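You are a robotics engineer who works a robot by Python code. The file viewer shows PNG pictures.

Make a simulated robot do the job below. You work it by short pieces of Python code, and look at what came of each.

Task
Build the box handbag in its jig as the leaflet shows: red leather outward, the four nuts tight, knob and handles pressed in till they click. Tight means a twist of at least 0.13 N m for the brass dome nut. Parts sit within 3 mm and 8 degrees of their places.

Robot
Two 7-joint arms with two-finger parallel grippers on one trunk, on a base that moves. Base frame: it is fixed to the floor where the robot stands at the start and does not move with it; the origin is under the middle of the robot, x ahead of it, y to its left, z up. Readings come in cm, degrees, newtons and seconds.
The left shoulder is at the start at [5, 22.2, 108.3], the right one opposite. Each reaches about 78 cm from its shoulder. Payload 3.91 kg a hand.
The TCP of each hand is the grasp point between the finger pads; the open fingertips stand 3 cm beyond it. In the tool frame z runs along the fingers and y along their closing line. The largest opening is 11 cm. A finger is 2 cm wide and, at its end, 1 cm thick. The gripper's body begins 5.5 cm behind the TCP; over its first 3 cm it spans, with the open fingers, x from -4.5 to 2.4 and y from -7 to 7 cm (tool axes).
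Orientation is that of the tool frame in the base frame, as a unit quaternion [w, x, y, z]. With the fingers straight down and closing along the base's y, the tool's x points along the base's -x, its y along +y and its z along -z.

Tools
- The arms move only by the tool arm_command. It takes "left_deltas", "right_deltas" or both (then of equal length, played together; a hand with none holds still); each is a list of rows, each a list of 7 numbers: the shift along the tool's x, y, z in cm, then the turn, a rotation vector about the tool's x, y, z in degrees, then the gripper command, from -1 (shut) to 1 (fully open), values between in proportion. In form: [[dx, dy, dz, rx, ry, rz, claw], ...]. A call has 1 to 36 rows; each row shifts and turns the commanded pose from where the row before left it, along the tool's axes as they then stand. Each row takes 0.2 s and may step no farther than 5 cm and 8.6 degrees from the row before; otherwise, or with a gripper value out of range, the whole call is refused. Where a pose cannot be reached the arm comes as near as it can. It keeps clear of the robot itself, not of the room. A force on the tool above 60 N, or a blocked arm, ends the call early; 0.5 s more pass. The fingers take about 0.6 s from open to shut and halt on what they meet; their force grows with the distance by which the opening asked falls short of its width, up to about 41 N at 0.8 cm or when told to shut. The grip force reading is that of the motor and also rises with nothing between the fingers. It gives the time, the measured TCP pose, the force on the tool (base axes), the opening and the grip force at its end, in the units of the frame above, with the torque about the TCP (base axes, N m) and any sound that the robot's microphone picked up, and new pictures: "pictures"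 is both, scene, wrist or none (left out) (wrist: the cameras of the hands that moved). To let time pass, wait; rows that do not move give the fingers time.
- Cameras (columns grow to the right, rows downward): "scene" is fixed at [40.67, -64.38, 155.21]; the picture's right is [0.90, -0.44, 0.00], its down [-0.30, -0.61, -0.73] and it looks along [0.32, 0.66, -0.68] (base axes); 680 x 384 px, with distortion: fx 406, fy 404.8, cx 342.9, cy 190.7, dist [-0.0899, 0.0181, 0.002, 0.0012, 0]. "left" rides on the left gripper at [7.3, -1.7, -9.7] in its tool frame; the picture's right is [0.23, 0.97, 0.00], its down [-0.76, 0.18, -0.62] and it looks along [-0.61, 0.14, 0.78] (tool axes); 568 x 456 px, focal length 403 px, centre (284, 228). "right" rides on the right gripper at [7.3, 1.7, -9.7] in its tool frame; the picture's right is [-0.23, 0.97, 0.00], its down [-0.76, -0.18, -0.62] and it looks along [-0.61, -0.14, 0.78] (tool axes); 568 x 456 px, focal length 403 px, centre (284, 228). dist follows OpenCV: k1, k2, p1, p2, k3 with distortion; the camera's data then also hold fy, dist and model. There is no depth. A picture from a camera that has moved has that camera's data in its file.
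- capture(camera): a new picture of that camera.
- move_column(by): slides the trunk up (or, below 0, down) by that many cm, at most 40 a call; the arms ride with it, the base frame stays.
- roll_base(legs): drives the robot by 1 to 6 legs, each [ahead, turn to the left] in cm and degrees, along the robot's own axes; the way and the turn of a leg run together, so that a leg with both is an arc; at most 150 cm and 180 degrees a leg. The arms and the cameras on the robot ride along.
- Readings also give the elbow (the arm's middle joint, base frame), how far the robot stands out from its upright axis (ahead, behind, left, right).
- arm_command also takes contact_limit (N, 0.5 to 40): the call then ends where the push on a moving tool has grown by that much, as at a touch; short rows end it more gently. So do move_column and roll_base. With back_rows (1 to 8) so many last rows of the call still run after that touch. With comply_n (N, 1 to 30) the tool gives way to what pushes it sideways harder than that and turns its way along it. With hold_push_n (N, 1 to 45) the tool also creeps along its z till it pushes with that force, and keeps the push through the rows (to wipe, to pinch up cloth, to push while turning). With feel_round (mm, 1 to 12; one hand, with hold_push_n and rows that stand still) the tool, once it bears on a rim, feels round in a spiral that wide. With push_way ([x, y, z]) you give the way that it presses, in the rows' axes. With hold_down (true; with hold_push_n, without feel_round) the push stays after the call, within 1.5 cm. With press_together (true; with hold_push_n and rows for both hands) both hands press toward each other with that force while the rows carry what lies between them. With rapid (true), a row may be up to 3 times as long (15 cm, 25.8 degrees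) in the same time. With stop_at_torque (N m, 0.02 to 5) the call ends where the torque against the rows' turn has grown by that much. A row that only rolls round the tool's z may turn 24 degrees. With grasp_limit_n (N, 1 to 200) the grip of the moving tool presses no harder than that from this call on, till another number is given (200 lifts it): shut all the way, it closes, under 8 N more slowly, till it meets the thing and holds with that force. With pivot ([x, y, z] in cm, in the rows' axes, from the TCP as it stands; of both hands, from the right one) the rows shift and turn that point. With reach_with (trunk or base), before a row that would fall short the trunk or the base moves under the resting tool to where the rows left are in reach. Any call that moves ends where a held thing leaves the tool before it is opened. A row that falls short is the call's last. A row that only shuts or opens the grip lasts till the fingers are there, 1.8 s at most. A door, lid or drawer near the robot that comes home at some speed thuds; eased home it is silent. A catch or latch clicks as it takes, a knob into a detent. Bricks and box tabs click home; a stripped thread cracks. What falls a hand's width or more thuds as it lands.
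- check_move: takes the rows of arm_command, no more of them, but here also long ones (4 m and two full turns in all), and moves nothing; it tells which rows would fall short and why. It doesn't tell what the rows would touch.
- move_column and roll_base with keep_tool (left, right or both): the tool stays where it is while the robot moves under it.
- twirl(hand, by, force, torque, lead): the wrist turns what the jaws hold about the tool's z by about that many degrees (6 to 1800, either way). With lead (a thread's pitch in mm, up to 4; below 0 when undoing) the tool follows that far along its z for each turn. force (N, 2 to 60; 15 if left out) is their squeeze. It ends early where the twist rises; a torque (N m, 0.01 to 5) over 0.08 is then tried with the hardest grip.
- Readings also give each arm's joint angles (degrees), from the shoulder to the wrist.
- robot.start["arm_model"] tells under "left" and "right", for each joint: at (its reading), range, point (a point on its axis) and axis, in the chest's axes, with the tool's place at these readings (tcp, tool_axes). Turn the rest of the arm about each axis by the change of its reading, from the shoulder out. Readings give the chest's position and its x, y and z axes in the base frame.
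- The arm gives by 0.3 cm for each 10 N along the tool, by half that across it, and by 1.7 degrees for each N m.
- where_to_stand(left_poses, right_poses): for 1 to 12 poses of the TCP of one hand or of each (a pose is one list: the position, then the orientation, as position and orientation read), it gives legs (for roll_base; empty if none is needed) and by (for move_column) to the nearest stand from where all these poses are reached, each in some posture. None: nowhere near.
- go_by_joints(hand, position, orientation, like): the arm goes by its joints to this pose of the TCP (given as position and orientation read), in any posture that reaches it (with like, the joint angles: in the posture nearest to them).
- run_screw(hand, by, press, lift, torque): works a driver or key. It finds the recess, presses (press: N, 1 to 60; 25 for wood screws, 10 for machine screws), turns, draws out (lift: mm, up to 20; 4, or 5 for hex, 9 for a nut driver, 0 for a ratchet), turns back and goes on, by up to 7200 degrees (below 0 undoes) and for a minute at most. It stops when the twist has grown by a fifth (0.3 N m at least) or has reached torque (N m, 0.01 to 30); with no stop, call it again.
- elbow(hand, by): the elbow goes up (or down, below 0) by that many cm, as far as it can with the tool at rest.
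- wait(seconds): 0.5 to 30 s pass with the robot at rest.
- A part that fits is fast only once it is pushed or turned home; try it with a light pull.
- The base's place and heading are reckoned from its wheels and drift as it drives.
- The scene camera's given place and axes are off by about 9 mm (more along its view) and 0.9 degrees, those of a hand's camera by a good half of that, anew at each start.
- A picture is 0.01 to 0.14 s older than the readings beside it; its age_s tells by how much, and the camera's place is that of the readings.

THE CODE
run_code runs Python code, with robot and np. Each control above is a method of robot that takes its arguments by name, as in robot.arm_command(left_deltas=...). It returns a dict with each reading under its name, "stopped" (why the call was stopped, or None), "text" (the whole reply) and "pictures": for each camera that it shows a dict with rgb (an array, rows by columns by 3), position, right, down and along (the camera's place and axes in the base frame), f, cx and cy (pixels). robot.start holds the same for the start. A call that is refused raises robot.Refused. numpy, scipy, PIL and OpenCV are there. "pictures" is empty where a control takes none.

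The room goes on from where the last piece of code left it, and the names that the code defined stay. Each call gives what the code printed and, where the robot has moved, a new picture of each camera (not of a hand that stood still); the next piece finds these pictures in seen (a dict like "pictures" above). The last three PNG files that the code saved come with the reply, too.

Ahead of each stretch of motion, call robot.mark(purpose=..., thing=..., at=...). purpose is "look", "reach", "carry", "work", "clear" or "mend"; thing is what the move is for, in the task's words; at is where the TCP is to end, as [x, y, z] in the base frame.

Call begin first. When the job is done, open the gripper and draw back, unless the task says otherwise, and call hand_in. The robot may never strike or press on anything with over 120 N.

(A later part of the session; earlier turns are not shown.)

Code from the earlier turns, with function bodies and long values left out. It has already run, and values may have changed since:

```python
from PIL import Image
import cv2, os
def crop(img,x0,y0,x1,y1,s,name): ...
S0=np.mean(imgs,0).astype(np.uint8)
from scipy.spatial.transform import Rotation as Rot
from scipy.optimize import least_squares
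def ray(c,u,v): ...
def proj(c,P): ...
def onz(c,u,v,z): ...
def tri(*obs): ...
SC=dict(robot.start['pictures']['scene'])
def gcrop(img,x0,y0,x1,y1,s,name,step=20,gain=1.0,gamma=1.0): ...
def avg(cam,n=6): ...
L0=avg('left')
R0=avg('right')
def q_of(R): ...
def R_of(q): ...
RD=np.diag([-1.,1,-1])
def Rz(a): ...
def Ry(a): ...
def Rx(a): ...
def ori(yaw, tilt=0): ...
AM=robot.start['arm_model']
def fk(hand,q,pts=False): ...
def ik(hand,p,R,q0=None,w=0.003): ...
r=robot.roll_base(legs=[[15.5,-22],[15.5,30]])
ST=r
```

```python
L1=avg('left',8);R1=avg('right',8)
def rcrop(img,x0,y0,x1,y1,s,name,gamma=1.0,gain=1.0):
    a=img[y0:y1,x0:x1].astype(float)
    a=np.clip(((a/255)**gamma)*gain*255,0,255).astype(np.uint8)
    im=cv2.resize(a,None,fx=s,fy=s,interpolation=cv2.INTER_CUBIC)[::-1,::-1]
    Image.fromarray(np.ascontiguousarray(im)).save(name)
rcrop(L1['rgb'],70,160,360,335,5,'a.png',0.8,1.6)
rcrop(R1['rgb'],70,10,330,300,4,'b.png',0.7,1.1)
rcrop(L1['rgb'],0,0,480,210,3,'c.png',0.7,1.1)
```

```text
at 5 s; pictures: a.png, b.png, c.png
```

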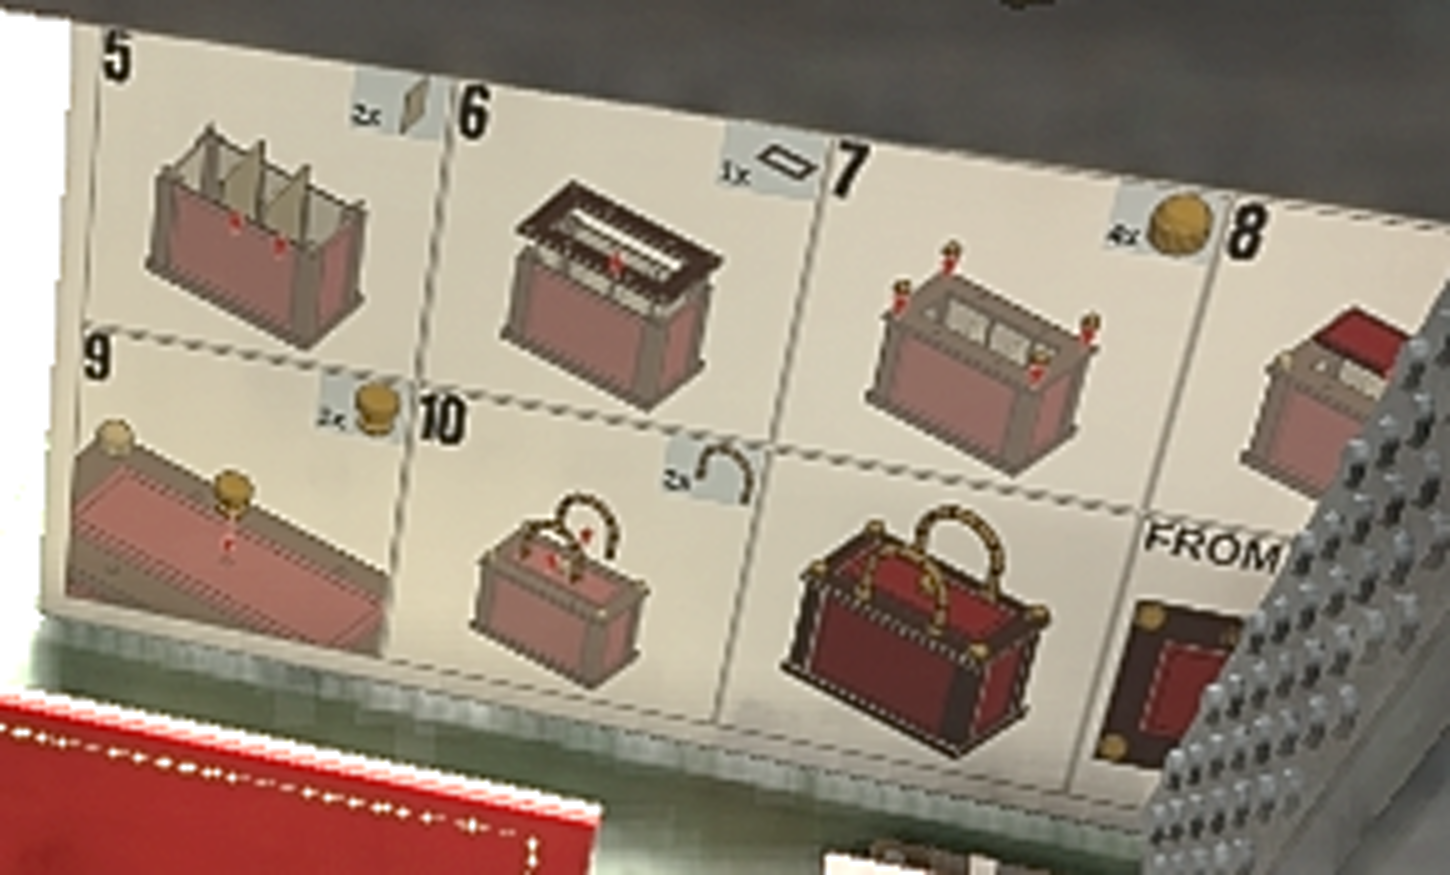

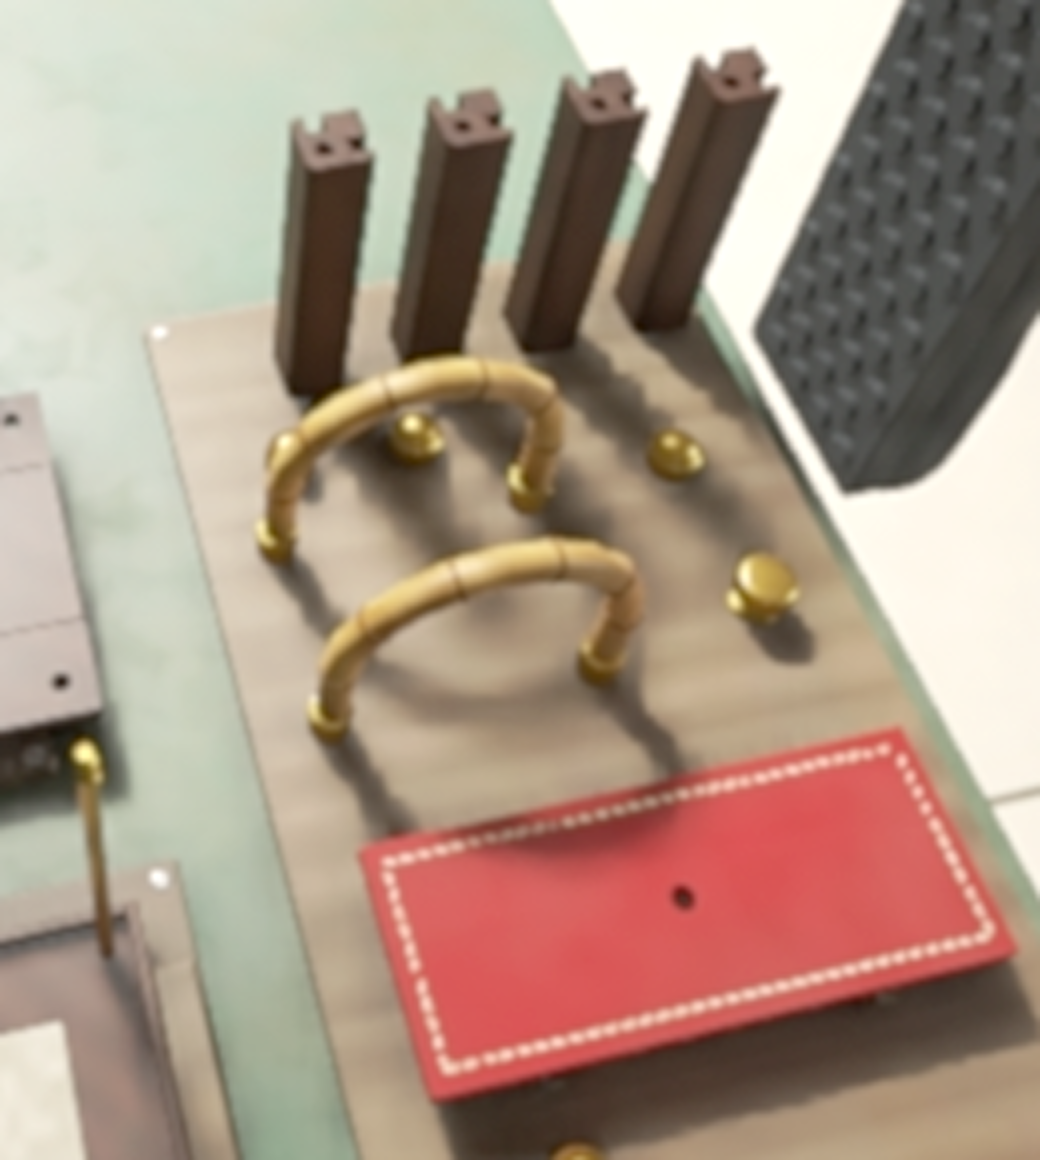

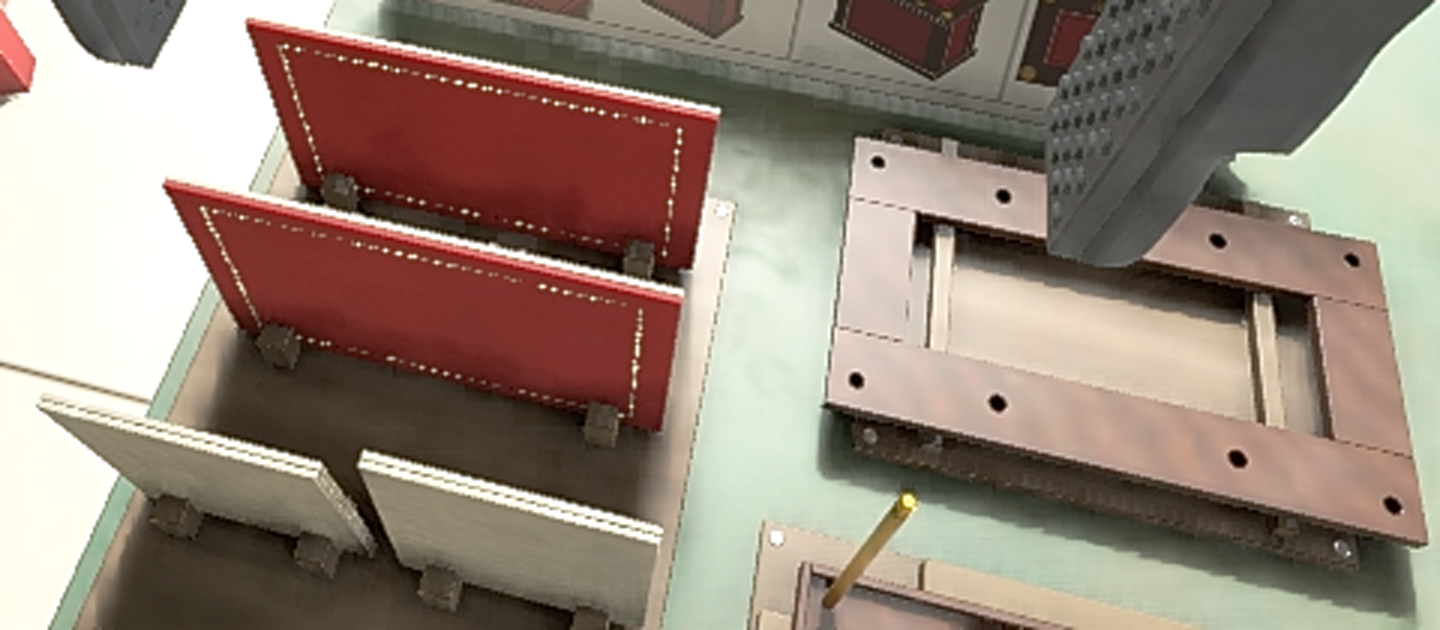

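```python
def camR(c): return np.array([c['right'],c['down'],c['along']]).T
def chk(r,hand,c):
    p=np.array(r[hand+'_position']);R=R_of(r[hand+'_orientation'])
    print(hand,'cam in tool',R.T@(c['position']-p),'\n',(R.T@camR(c)).T)
    a,b=fk(hand,r[hand+'_joint angles']);C=np.array(r['chest axes']).T
    print(' fk',C@a+np.array(r['chest position']),p)
for h,c,c0 in (('left',L1,L0),('right',R1,R0)):
    chk(ST,h,c);chk(robot.start,h,c0)
for i in range(3):
    r=robot.capture(camera='left');print(r['pictures']['left']['position'],r.keys())
print(ST['left_position'],ST['left_orientation'])
src=np.float32([[367.5,44],[471.5,103],[414,202],[329.5,130]]);dst=np.float32([[0,0],[1400,0],[1400,1100],[0,1100]])
H=cv2.getPerspectiveTransform(src,dst)
w=cv2.warpPerspective(np.clip(S0.astype(float)*2.6,0,255).astype(np.uint8),H,(1400,1100),flags=cv2.INTER_CUBIC)
Image.fromarray(w).save('a.png')
```

```text
left cam in tool [ 7.379 -1.742 -9.69 ] 
 [[ 0.225  0.974  0.   ]
 [-0.762  0.176 -0.623]
 [-0.607  0.14   0.782]]
 fk [ 63.813  17.918 118.986] [ 63.83  18.04 118.9 ]
left cam in tool [ 7.384 -1.445 -9.655] 
 [[ 0.226  0.974 -0.001]
 [-0.762  0.176 -0.623]
 [-0.607  0.142  0.782]]
 fk [ 36.631  17.102 111.79 ] [ 36.63  16.94 111.9 ]
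right cam in tool [ 7.522  1.762 -9.927] 
 [[-0.226  0.974  0.001]
 [-0.76  -0.176 -0.626]
 [-0.609 -0.143  0.78 ]]
 fk [ 63.587 -11.517 117.946] [ 63.58 -11.51 117.7 ]
right cam in tool [ 7.539  1.689 -9.722] 
 [[-0.227  0.974  0.   ]
 [-0.761 -0.177 -0.624]
 [-0.607 -0.142  0.782]]
 fk [ 31.985 -11.998 110.826] [ 31.99 -12.06 110.78]
[ 56.8   15.2  128.59] dict_keys(['stopped', 'text', 'taken', 'pictures'])
[ 56.8   15.2  128.59] dict_keys(['stopped', 'text', 'taken', 'pictures'])
[ 56.8   15.2  128.59] dict_keys(['stopped', 'text', 'taken', 'pictures'])
[63.83, 18.04, 118.9] [0.0, -0.076, 0.997, 0.0]
at 5 s; pictures: a.png
```

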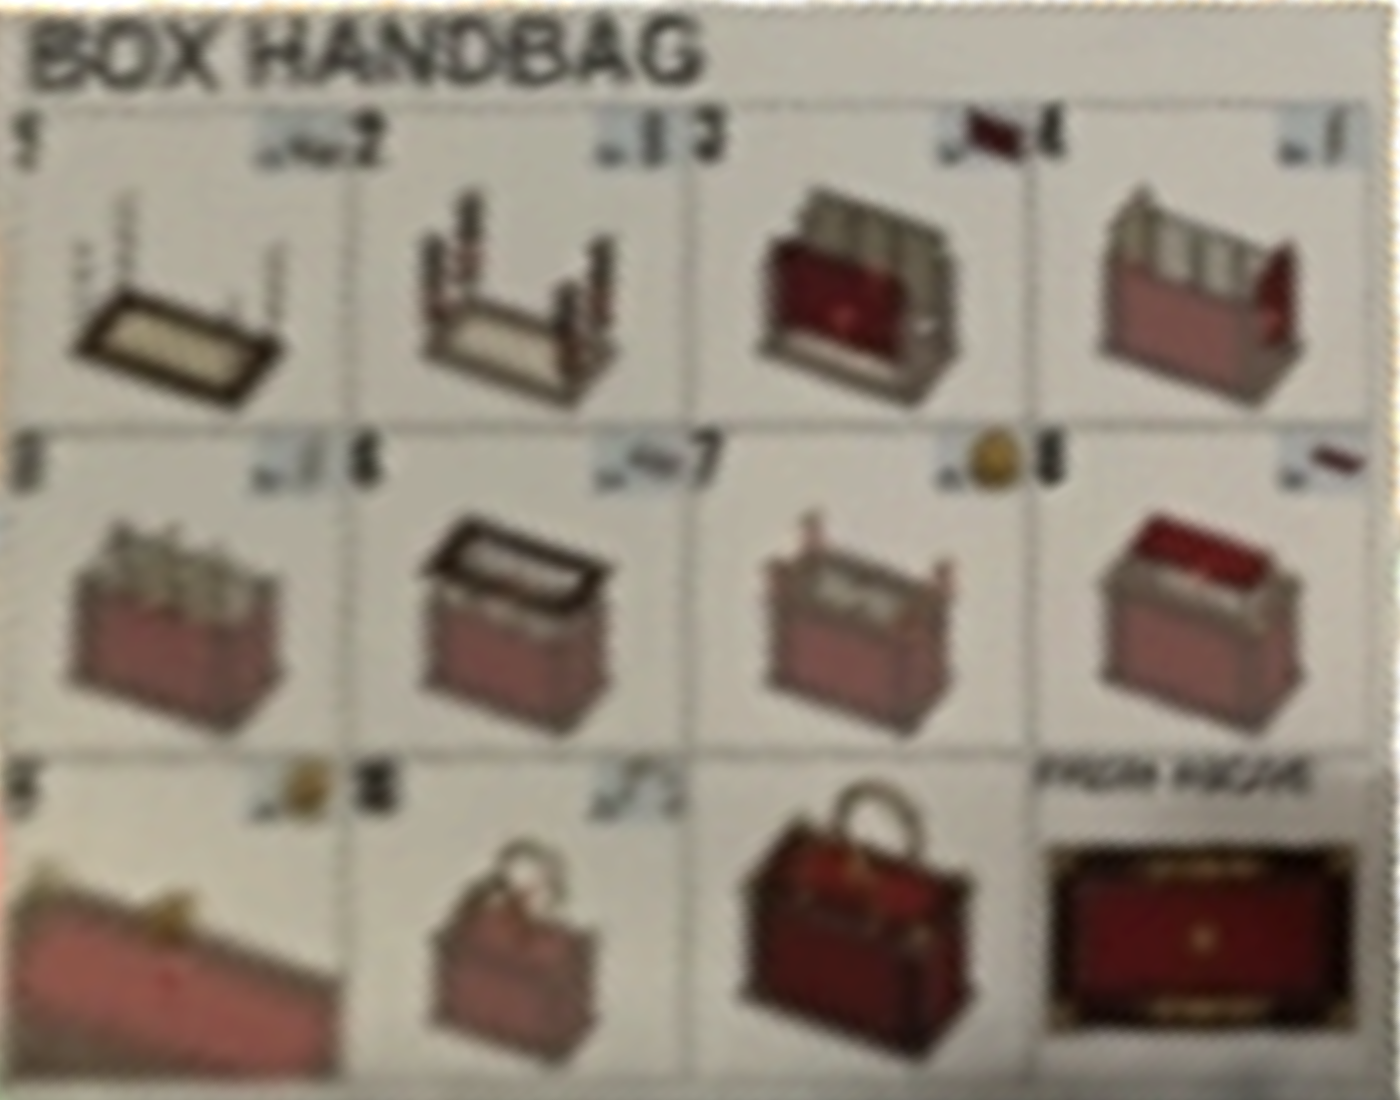

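```python
def blob(img,u,v,r=5,pol=1,ch=None):
    g=img.astype(float).mean(2) if ch is None else img[...,ch].astype(float)
    for it in range(3):
        ui,vi=int(round(u)),int(round(v))
        w=g[max(vi-r,0):vi+r+1,max(ui-r,0):ui+r+1]*pol
        yy,xx=np.mgrid[max(vi-r,0):vi+r+1,max(ui-r,0):ui+r+1];yy=yy[:w.shape[0],:w.shape[1]];xx=xx[:w.shape[0],:w.shape[1]]
        d=np.hypot(xx-u,yy-v);bg=np.median(w[(d>r-1.5)&(d<=r+.5)]);pk=w[d<=r*0.6].max()
        m=np.clip(w-(bg+0.4*(pk-bg)),0,0.4*(pk-bg))*(d<=r-0.5)
        u,v=(m*xx).sum()/m.sum(),(m*yy).sum()/m.sum()
    return float(u),float(v)
gcrop(R1['rgb'],60,0,320,300,4,'a.png',gamma=0.8)
gcrop(R1['rgb'],270,0,568,220,4,'b.png',gamma=0.8)
gcrop(L1['rgb'],0,0,300,180,4,'c.png',gamma=0.8)
```

```text
at 5 s; pictures: a.png, b.png, c.png
```

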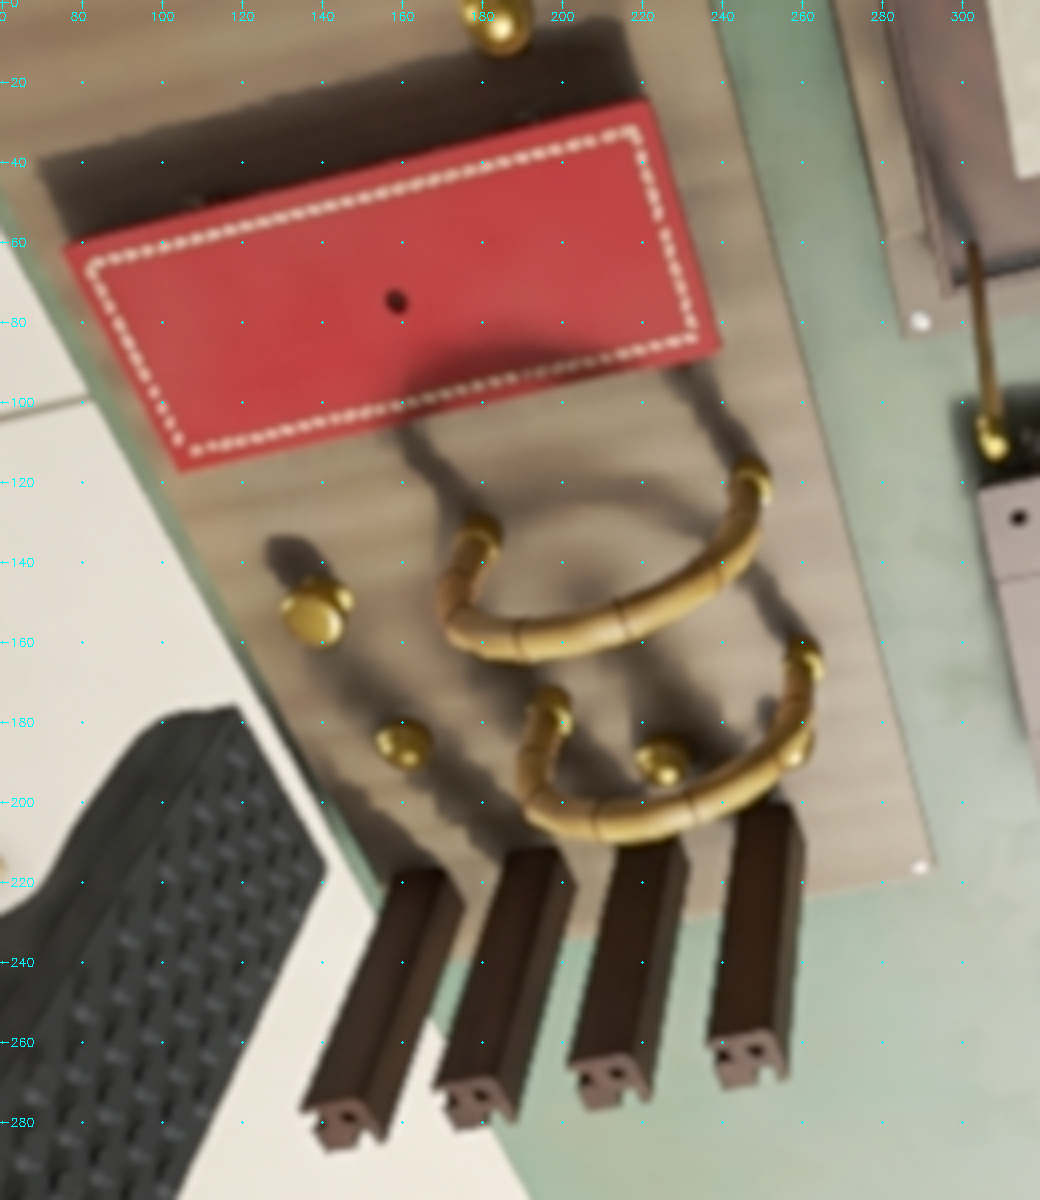

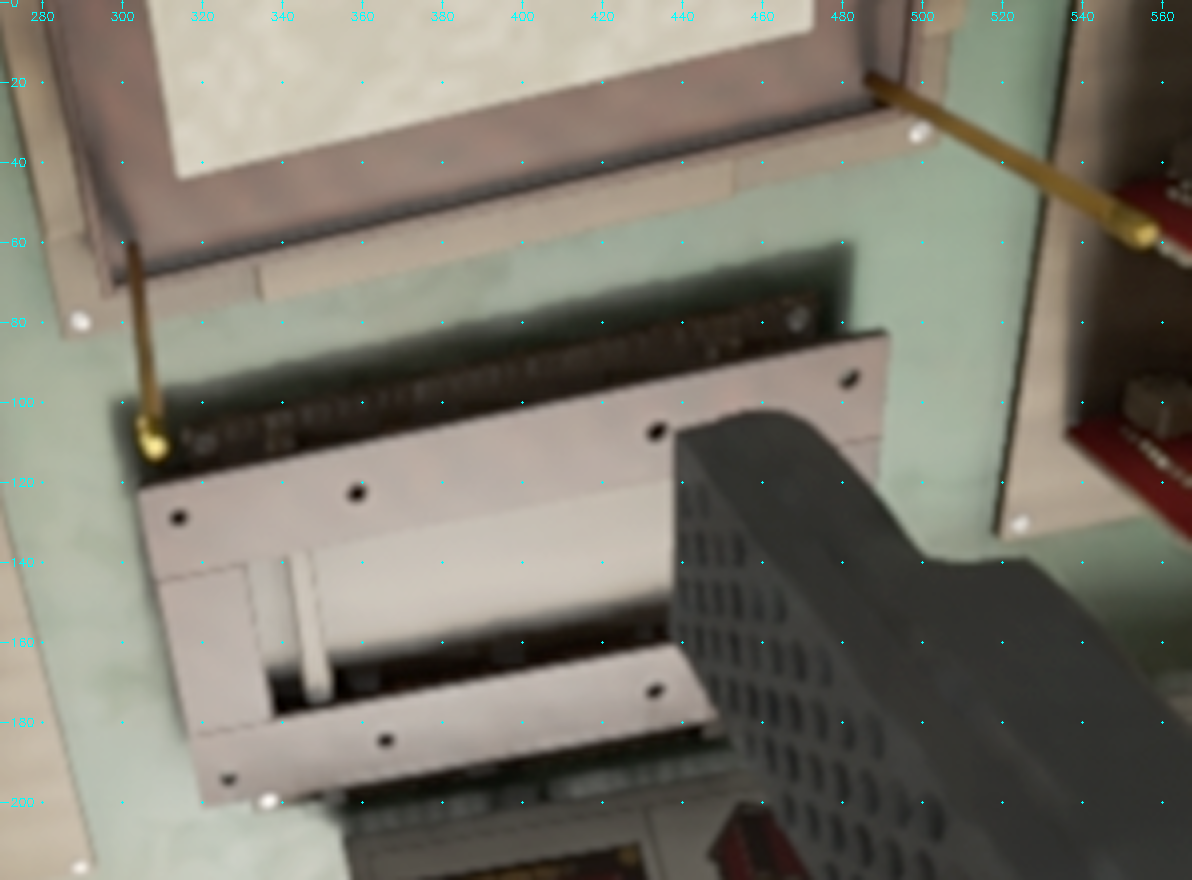

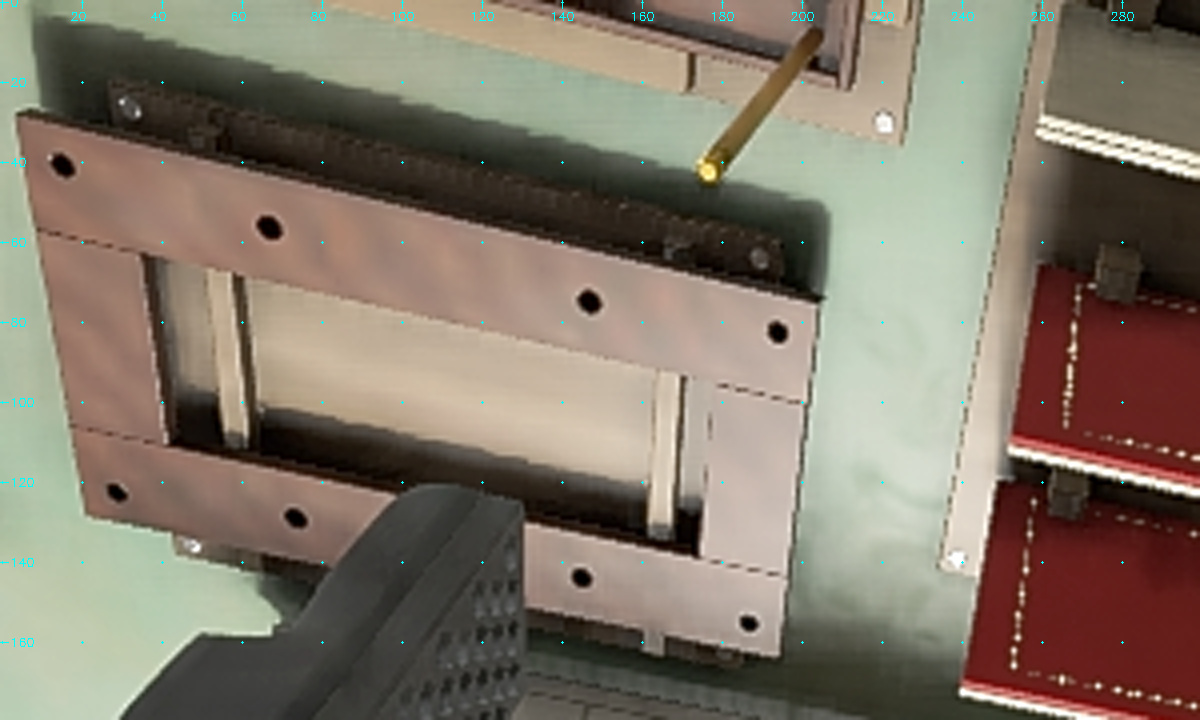

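```python
V={}   # views
def addview(name,cam,c,pre=False):
    V[name]=dict(cam=cam,c=c,pre=pre,obs={})
def ob(view,lm,u,v,pol=0,r=5,s=None):
    if pol:
        u2,v2=blob(V[view]['c']['rgb'],u,v,r,pol)
        if np.hypot(u2-u,v2-v)>1.6: print('moved',view,lm,u,v,round(u2,1),round(v2,1))
        u,v=u2,v2
    V[view]['obs'][lm]=(u,v,s or (0.35 if pol else 0.8))
addview('S','scene',SC);addview('L0','left',L0,True);addview('R0','right',R0,True);addview('L1','left',L1);addview('R1','right',R1)
for k,(u,v) in dict(fNR=(15,40.5),fhNR=(66.7,56.4),fhNL=(146.7,74.7),fNL=(193.8,82.4),fFR=(28.6,122.5),fhFR=(73.4,128.8),fhFL=(144.8,143.8),fFL=(186.7,155.2)).items(): ob('L1',k,u,v,-1,5)
for k,(u,v) in dict(jFL=(220.3,30),rFR=(238.5,139),sFR=(47.5,135.8)).items(): ob('L1',k,u,v,1,4)
ob('L1','rodFL',176.5,42.3);ob('L1','botFL',203,8,s=1.5)
for k,(u,v) in dict(fNR=(314,128.8),fhNR=(358.6,122.6),fhNL=(433.5,107.3),fNL=(481.8,94),fFR=(326.5,194.3),fhFR=(365.8,184.5),fhFL=(433.3,172.2),lid=(158.5,74.8)).items(): ob('R1',k,u,v,-1,5)
for k,(u,v) in dict(jFL=(499.3,32.6),jFR=(289.5,79.8),rFR=(524.3,130.3),sFR=(336.3,199.5),tFL=(289.5,216.3)).items(): ob('R1',k,u,v,1,4)
for k,(u,v) in dict(rodFL=(554.5,57.8),rodFR=(308,110.8),p1=(248.3,262.2),p2=(213.6,267.8),p3=(180,273.4),p4=(146.3,278.6),botFL=(487,19),botFR=(302.5,60.5)).items(): ob('R1',k,u,v)
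for k,(u,v) in dict(jNL=(195.3,164.7),jFL=(200.5,250),rNR=(230.5,169),rNL=(388.5,180)).items(): ob('L0',k,u,v,1,4)
for k,(u,v) in dict(fNL=(186,288),fhNL=(149,287.3),fhNR=(87.7,284)).items(): ob('L0',k,u,v,-1,4)
for k,(u,v) in dict(rodNL=(148,262),botNL=(178.5,183),botFL=(183.7,244.5)).items(): ob('L0',k,u,v)
for k,(u,v) in dict(jNR=(318.5,229),tNL=(286,234),tNR=(159.5,272)).items(): ob('R0',k,u,v,1,4)
ob('R0','lid',249.4,311.3,-1,4);ob('R0','botNR',337.5,241)
for k,(u,v) in dict(jNL=(265,217),jFL=(310.5,195.3),jNR=(314.3,280),jFR=(363.7,251.8),tNL=(321.5,294.6),tNR=(377.5,368),tFL=(436.7,226),tFR=(498,279.3)).items(): ob('S',k,u,v,1,3)
for k,(u,v) in dict(lid=(387.6,297.7),fNR=(378.8,230.5),fhNR=(366.3,216.3),fhNL=(345.7,196.2),fNL=(333,185.3),fFR=(409.7,213.2),fhFR=(394.2,201.3),fhFL=(373.2,182.7),fFL=(362.5,171.6)).items(): ob('S',k,u,v,-1,3)
for k,(u,v) in dict(rodNL=(268,172.5),rodFL=(304.5,157),rodNR=(312.8,225.2),rodFR=(352.6,206),botNL=(273.8,213),botFL=(307.3,195.5),botNR=(315.8,266),botFR=(352,247),p1=(448.3,208.3),p2=(463.6,219.3),p3=(479.8,232),p4=(496.5,245)).items(): ob('S',k,u,v)
GROUPS=[['jNL','jNR','jFL','jFR','tNL','tNR','tFL','tFR','rNR','rFR','rNL','sFR'],['fNR','fhNR','fhNL','fNL','fFR','fhFR','fhFL','fFL'],['rodNL','rodNR','rodFL','rodFR'],['botNL','botNR','botFL','botFR'],['p1','p2','p3','p4']]
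VERT=[('rod'+k,'bot'+k) for k in ('NL','NR','FL','FR')]
CAL={k:np.zeros(6) for k in ('scene','left','right')};LM={};ODO=np.zeros(3);VD={};ARM=np.zeros(3)
def corr(c,cam,d=None,pre=None,vd=None,arm=None):
    d=CAL[cam] if d is None else d
    arm=ARM if arm is None else arm
    R=camR(c);U,_,Vt=np.linalg.svd(R);R=U@Vt;p=np.array(c['position'])+R@d[:3];R=R@Rot.from_rotvec(np.radians(d[3:])).as_matrix()
    if vd is not None: p=p+vd[:3];R=Rot.from_rotvec(np.radians(vd[3:])).as_matrix()@R
    if cam=='left': p=p+arm
    if pre is not None: Z=Rz(pre[2]);p=Z@(p-[30,0,0])+[30+pre[0],pre[1],0];R=Z@R
    o=dict(c);o.update(position=p,right=R[:,0],down=R[:,1],along=R[:,2]);return o
def vc(name):
    v=V[name];return corr(v['c'],v['cam'],pre=ODO if v['pre'] else None,vd=VD.get(name))
def BA(verbose=True,sp=0.05,sr=0.06):
    global ODO,ARM
    names=sorted({l for v in V.values() for l in v['obs']})
    for l in names:
        if l not in LM:
            o=[(vc(n),)+v['obs'][l][:2] for n,v in V.items() if l in v['obs']]
            LM[l]=tri(*o)[0] if len(o)>1 else onz(*o[0],78.4)
    vn=[n for n in V if V[n]['cam']!='scene' and V[n]['obs']]
    x0=np.r_[CAL['scene'],CAL['left'],CAL['right'],ODO,ARM,np.concatenate([VD.get(n,np.zeros(6)) for n in vn]),np.concatenate([LM[l] for l in names])]
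    ix={l:i for i,l in enumerate(names)};nv=len(vn)
    def f(x,det=False):
        cal=dict(scene=x[:6],left=x[6:12],right=x[12:18]);odo=x[18:21];arm=x[21:24];vd=x[24:24+6*nv].reshape(-1,6);P=x[24+6*nv:].reshape(-1,3)
        res=[x[:6]/[.6,.6,1,.6,.6,.6],x[6:18]/np.tile([.35,.35,.5,.35,.35,.35],2),odo/[1,1,1],arm/0.05,(vd/([sp]*3+[sr]*3)).ravel()];D={}
        for n,v in V.items():
            if not v['obs']: continue
            c=corr(v['c'],v['cam'],cal[v['cam']],odo if v['pre'] else None,vd[vn.index(n)] if n in vn else None,arm)
            ls=list(v['obs']);O=np.array([v['obs'][l] for l in ls]);e=proj(c,P[[ix[l] for l in ls]])-O[:,:2]
            D[n]=(ls,e);res.append((e/O[:,2:]).ravel())
        for g in GROUPS:
            z=P[[ix[l] for l in g if l in ix],2]
            if len(z): res.append((z-z.mean())/0.03)
        for a,b in VERT:
            if a in ix and b in ix: res.append((P[ix[a],:2]-P[ix[b],:2])/0.05)
        return D if det else np.concatenate(res)
    s=least_squares(f,x0,loss='soft_l1',f_scale=2.0);x=s.x
    CAL.update(scene=x[:6],left=x[6:12],right=x[12:18]);ODO=x[18:21];ARM=x[21:24]
    for i,n in enumerate(vn): VD[n]=x[24+6*i:30+6*i]
    for l in names: LM[l]=x[24+6*nv+3*ix[l]:][:3]
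    sd=np.sqrt(np.diag(np.linalg.pinv(s.jac.T@s.jac)))
    if verbose:
        for i,k in enumerate(CAL): print(k,CAL[k],'+-',sd[6*i:6*i+6])
        print('odo',ODO,'arm',ARM,'cost',s.cost)
        for n,(ls,e) in f(x,True).items(): print(n,'rms %.2f'%np.sqrt((e**2).mean()),VD.get(n),[(l,ee.round(1).tolist()) for l,ee in zip(ls,e) if np.hypot(*ee)>1.3])
    return {l:sd[24+6*nv+3*ix[l]:][:3] for l in names}
sd=BA()
for l in LM: print(l,LM[l].round(2),sd[l].round(2))
```

```text
scene [ 0.146 -0.242  0.189 -0.167  0.429  0.524] +- [0.421 0.416 0.717 0.191 0.222 0.214]
left [ 0.007 -0.299 -0.646  0.134 -0.043  0.051] +- [0.297 0.29  0.415 0.172 0.216 0.209]
right [ 0.113  0.167  0.531 -0.062 -0.172 -0.213] +- [0.272 0.265 0.395 0.167 0.212 0.199]
odo [-0.058 -0.018 -0.26 ] arm [-0.01  -0.001  0.001] cost 24.063589959780103
S rms 0.49 None [('botFL', [0.5, 2.9])]
L0 rms 0.20 [-0.011 -0.015 -0.018 -0.019  0.029 -0.015] []
R0 rms 0.20 [ 0.011  0.015  0.003  0.027 -0.014  0.008] []
L1 rms 0.17 [ 0.002  0.013  0.019  0.022 -0.021  0.013] []
R1 rms 0.26 [-0.003 -0.014 -0.005 -0.037  0.009 -0.006] []
botFL [67.47  9.93 79.4 ] [0.36 0.31 0.64]
botFR [ 70.3  -10.04  79.39] [0.36 0.28 0.64]
botNL [57.51  8.54 79.4 ] [0.34 0.3  0.64]
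botNR [ 60.29 -11.53  79.39] [0.34 0.29 0.64]
fFL [85.5  12.41 80.  ] [0.46 0.34 0.63]
fFR [88.39 -7.53 80.  ] [0.47 0.3  0.63]
fNL [75.52 10.98 80.01] [0.4  0.32 0.63]
fNR [78.41 -8.98 80.  ] [0.41 0.29 0.63]
fhFL [85.9   6.86 80.  ] [0.46 0.32 0.63]
fhFR [87.18 -2.11 80.01] [0.47 0.3  0.63]
fhNL [76.71  5.54 80.  ] [0.4  0.3  0.63]
fhNR [78.01 -3.44 80.  ] [0.41 0.29 0.63]
jFL [69.3  12.25 77.99] [0.37 0.32 0.65]
jFR [ 72.76 -11.68  78.  ] [0.38 0.29 0.65]
jNL [55.34 10.2  78.  ] [0.34 0.31 0.65]
jNR [ 58.82 -13.82  77.99] [0.33 0.29 0.65]
lid [ 70.29 -26.59  80.34] [0.37 0.36 0.63]
p1 [ 90.31 -18.13  90.95] [0.5  0.34 0.56]
p2 [ 91.   -22.58  90.95] [0.51 0.36 0.56]
p3 [ 91.7  -27.05  90.95] [0.51 0.39 0.56]
p4 [ 92.32 -31.56  90.96] [0.52 0.42 0.56]
rFR [81.59 18.46 78.01] [0.45 0.37 0.65]
rNL [52.11 34.36 78.  ] [0.38 0.52 0.65]
rNR [54.95 14.51 78.  ] [0.34 0.34 0.65]
rodFL [67.49  9.92 93.48] [0.36 0.3  0.51]
rodFR [ 70.33 -10.04  93.48] [0.36 0.28 0.51]
rodNL [57.53  8.52 93.48] [0.34 0.3  0.51]
rodNR [ 60.3  -11.54  93.48] [0.34 0.29 0.51]
sFR [90.81 -5.94 78.  ] [0.5  0.31 0.65]
tFL [ 93.38 -13.07  78.01] [0.52 0.33 0.65]
tFR [ 96.26 -32.82  78.  ] [0.57 0.44 0.65]
tNL [ 58.7  -18.18  78.01] [0.33 0.3  0.65]
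tNR [ 61.47 -37.9   78.01] [0.35 0.44 0.65]
at 5 s; pictures: none, as the robot has not moved
```

```python
TH=8.1;O=np.array([63.9,-0.8,0]);RT=Rz(TH)
def toT(p): return (np.array(p,float)-O)@RT
def toB(p): return np.array(p,float)@RT.T+O
def Rp(yaw,tilt=0,roll=0): return Rz(TH+yaw)@Ry(-tilt)@Rx(roll)@RD
def angs(R,ref=0):
    e=Rot.from_matrix(RT.T@R@RD).as_euler('ZYX',degrees=True);y=e[0]+360*round((ref-e[0])/360);return np.array([y,-e[1],e[2]])
def mount(hand):
    s=1 if hand=='right' else -1;a=np.radians(13.05)
    right=np.array([-s*np.sin(a),np.cos(a),0]);t=np.radians(38.55)
    along=np.array([-np.sin(t)*np.cos(a),-s*np.sin(t)*np.sin(a),np.cos(t)]);down=np.cross(along,right)
    return np.array([7.306,s*1.694,-9.7]),np.array([right,down,along]).T
def tcp_cam(hand,c):
    m,Rm=mount(hand);U,_,Vt=np.linalg.svd(camR(c));R=U@Vt@Rm.T;return np.array(c['position'])-R@m,R
def pose_cam(hand,c,ref=0):
    p,R=tcp_cam(hand,c);return np.r_[toT(p),angs(R,ref)]
CMD={'left':pose_cam('left',L1),'right':pose_cam('right',R1)};GR={'left':1.0,'right':1.0}
print(CMD)
def g_of(w): return float(np.clip(w/11*2-1,-1,1))
def rows_of(P,G):
    out=[]
    for a,b,g in zip(P[:-1],P[1:],G):
        Ra=Rp(*a[3:]);Rb=Rp(*b[3:]);d=Ra.T@(toB(b[:3])-toB(a[:3]));w=np.degrees(Rot.from_matrix(Ra.T@Rb).as_rotvec())
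        out.append([round(float(x),4) for x in list(d)+list(w)+[g]])
    return out
def dense(W,blend=4.0):
    W=[np.array(w,float) for w in W];pts=[W[0]]
    def ln(a,b): return max(np.linalg.norm((b-a)[:3]),np.linalg.norm((b-a)[3:])*0.55,1e-6)
    def line(a,b): return [a+(b-a)*t for t in np.linspace(0,1,40)[1:]]
    cur=W[0]
    for i in range(1,len(W)-1):
        bl=blend[i-1] if hasattr(blend,'__len__') else blend
        a=W[i]+(W[i-1]-W[i])*min(0.5,bl/ln(W[i-1],W[i]));b=W[i]+(W[i+1]-W[i])*min(0.5,bl/ln(W[i+1],W[i]))
        pts+=line(cur,a);pts+=[(1-t)**2*a+2*t*(1-t)*W[i]+t*t*b for t in np.linspace(0,1,30)[1:]];cur=b
    pts+=line(cur,W[-1]);return np.array(pts)
def plan(hand,W,step=3.5,rot=8.0,n=None,blend=4.0,ease=True):
    W=[CMD[hand]]+[np.r_[w,np.zeros(6-len(w))] for w in W];D=dense(W,blend);d=np.diff(D,axis=0)
    s=np.r_[0,np.cumsum(np.maximum(np.maximum(np.linalg.norm(d[:,:3],axis=1)/step,np.linalg.norm(d[:,3:],axis=1)/rot),1e-9))]
    def prof(n):
        v=np.ones(n)
        if ease and n>=4: v[0]=v[-1]=0.4;v[1]=v[-2]=0.8
        return v
    if n is None:
        n=1
        while prof(n).sum()<s[-1]-1e-6: n+=1
    t=np.r_[0,np.cumsum(prof(n))];t=t/t[-1]*s[-1]
    return np.array([np.interp(t,s,D[:,k]) for k in range(6)]).T
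LOG=[]
def show(r,hands):
    for h in hands:
        R=R_of(r[h+'_orientation']);m=np.r_[toT(r[h+'_position']),angs(R,CMD[h][3])]
        print(h,'cmd',CMD[h].round(2),'read',m.round(2),'F',(np.array(r[h+'_ft_force'])@RT).round(1),'M',(np.array(r[h+'_moment'])@RT).round(2),'w',r[h+'_grip_width'],'gf',r[h+'_grip_force'],'q',r[h+'_joint angles'])
        if h in r['pictures']:
            pc=pose_cam(h,r['pictures'][h],CMD[h][3]);print('     cam',pc.round(2));LOG.append((h,CMD[h].copy(),m,pc))
    ex=[l for l in r['text'].split('\n') if not l.startswith(('left_','right_','time','trunk','robot x','stands','chest'))]
    print('  t',r['time'],'stopped:',r['stopped'],ex,'chest z',r['chest position'][2])
def go(left=None,right=None,gl=None,gr=None,check=False,hold=0,step=3.5,rot=8.0,blend=4.0,ease=True,gat=0.0,quiet=False,**kw):
    global ST
    Ws={h:w for h,w in (('left',left),('right',right)) if w is not None};gs={'left':gl,'right':gr}
    n=max(len(plan(h,w,step,rot,None,blend,ease))-1 for h,w in Ws.items())
    args={};PP={}
    for h,w in Ws.items():
        P=plan(h,w,step,rot,n,blend,ease);P=np.vstack([P]+[P[-1:]]*hold);PP[h]=P
        G=[GR[h] if (gs[h] is None or i<gat*n) else gs[h] for i in range(len(P)-1)]
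        args[h+'_deltas']=rows_of(P,G)
    if check:
        print('rows',n+hold,robot.check_move(**args)['text']);return PP
    r=robot.arm_command(**args,pictures='wrist',**kw);ST=r
    for h in Ws:
        CMD[h]=PP[h][-1].copy()
        if gs[h] is not None: GR[h]=gs[h]
    if not quiet: show(r,Ws)
    return r
for k in ['p1','p2','p3','p4','rodNL','rodNR','rodFL','rodFR','lid','fNL','fFR','rFR','rNR','rNL']: print(k,toT(LM[k]).round(2))
c=vc('L1')
for nm,(u,v) in dict(n1=(252,110.5),n2=(425,148),f1=(240,172.5),f2=(397,203)).items(): print(nm,toT(onz(c,u,v,91.3)))
PP=go(left=[[8,33,114,270,15]],right=[[10,-19,108,-45]],check=True)
```

```text
{'left': array([  2.517,  18.606, 118.892,   0.583,   0.019,  -0.017]), 'right': array([ -2.015, -10.515, 117.952,   0.464,  -0.054,   0.026])}
p1 [ 23.71 -20.88  90.95]
p2 [ 23.76 -25.38  90.95]
p3 [ 23.82 -29.9   90.95]
p4 [ 23.8  -34.46  90.96]
rodNL [-5.   10.13 93.48]
rodNR [ -5.08 -10.12  93.48]
rodFL [ 5.06 10.11 93.48]
rodFR [  5.06 -10.05  93.48]
lid [  2.69 -26.43  80.34]
fNL [13.16 10.03 80.01]
fFR [ 23.3  -10.11  80.  ]
rFR [20.23 16.58 78.01]
rNR [-6.7  16.42 78.  ]
rNL [-6.72 36.47 78.  ]
n1 [10.252 17.297 91.3  ]
n2 [10.007 35.372 91.3  ]
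f1 [17.355 17.333 91.3  ]
f2 [17.106 35.357 91.3  ]
rows 36 every row is in reach
at 5 s; pictures: scene
```

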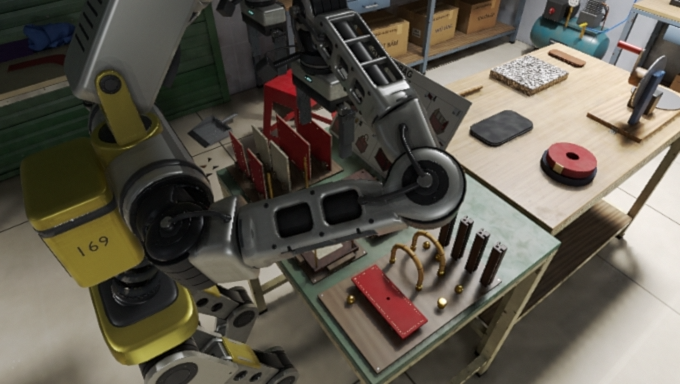

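```python
robot.mark(purpose="reach",thing="corner post (left hand waits over the long panel)",at=toB([23.8,-34.5,91]).round(1).tolist())
r=go(left=[[9,32,112,270,12]],right=[[9,-15,108,-55]])
L2=avg('left');R2=avg('right')
print(pose_cam('left',L2,270),pose_cam('right',R2))
```

```text
left cmd [  9.  32. 112. 270.  12.   0.] read [  9.24  32.06 111.93 270.13  11.97   0.03] F [ 0.3 -0.7  0.5] M [-0.01  0.03  0.01] w 11.0 gf 0.0 q [135.8, 58.7, -123.1, 93.7, -57.2, 90.3, 119.6]
     cam [  9.1   32.08 112.02 270.2   12.03   0.12]
right cmd [  9. -15. 108. -55.   0.   0.] read [  9.16 -15.09 107.9  -54.87  -0.01  -0.26] F [0.1 0.4 0.3] M [ 0.02  0.03 -0.02] w 11.0 gf 0.0 q [110.8, 41.5, -95.2, 101.7, -72.9, 95.5, -64.2]
     cam [  9.09 -14.95 107.79 -54.96   0.02  -0.09]
  t 12.4 stopped: None ["left joints allow a turn about the tool's z of: [300.0, -60.0]", "right joints allow a turn about the tool's z of: [250.0, -110.0]"] chest z 115.48
[  9.099  32.075 112.018 270.196  12.026   0.116] [  9.085 -14.952 107.785 -54.957   0.022  -0.089]
at 12 s; pictures: scene, right, left
```

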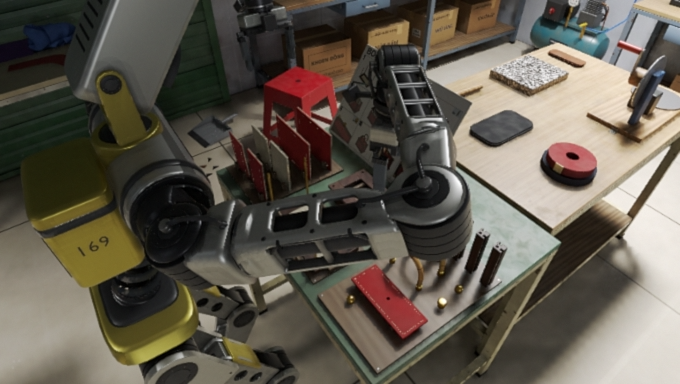

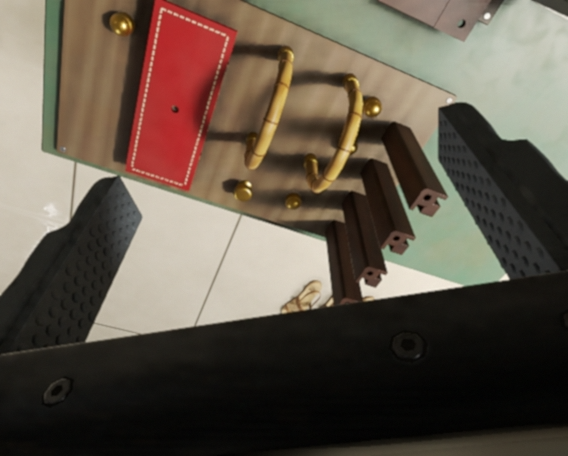

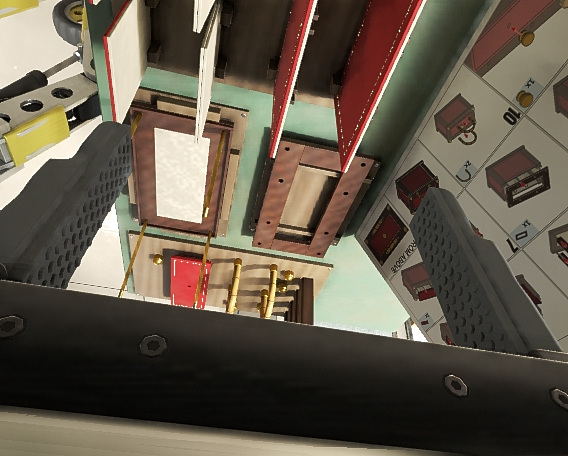

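```python
def overlay(c,pts,box,s,name,gamma=0.75,lines=(),step=20,gain=1.0):
    x0,y0,x1,y1=box;gcrop(c['rgb'],x0,y0,x1,y1,s,name,step=step,gamma=gamma,gain=gain)
    im=np.array(Image.open(name))
    def px(P):
        u,v=proj(c,P)[0];return (int(round(((u-x0+.5)*s-.5)*8)),int(round(((v-y0+.5)*s-.5)*8)))
    for k,P in pts.items():
        if (np.array(P)-c['position'])@c['along']<2: continue
        p=px(P)
        if abs(p[0])>1e5 or abs(p[1])>1e5: continue
        cv2.circle(im,p,16,(0,255,0),-1,cv2.LINE_AA,3);cv2.putText(im,str(k),(p[0]//8+8,p[1]//8-6),0,0.4,(0,255,0),1)
    for L in lines:
        for a,b in zip(L[:-1],L[1:]): cv2.line(im,px(a),px(b),(0,255,0),1,cv2.LINE_AA,3)
    Image.fromarray(im).save(name)
addview('L2','left',L2);addview('R2','right',R2)
overlay(vc('R2'),LM,(300,0,500,300),4,'a.png')
overlay(vc('L2'),LM,(100,80,400,320),4.5,'b.png')
overlay(vc('R2'),LM,(40,0,330,230),4,'c.png')
```

```text
at 12 s; pictures: a.png, b.png, c.png
```

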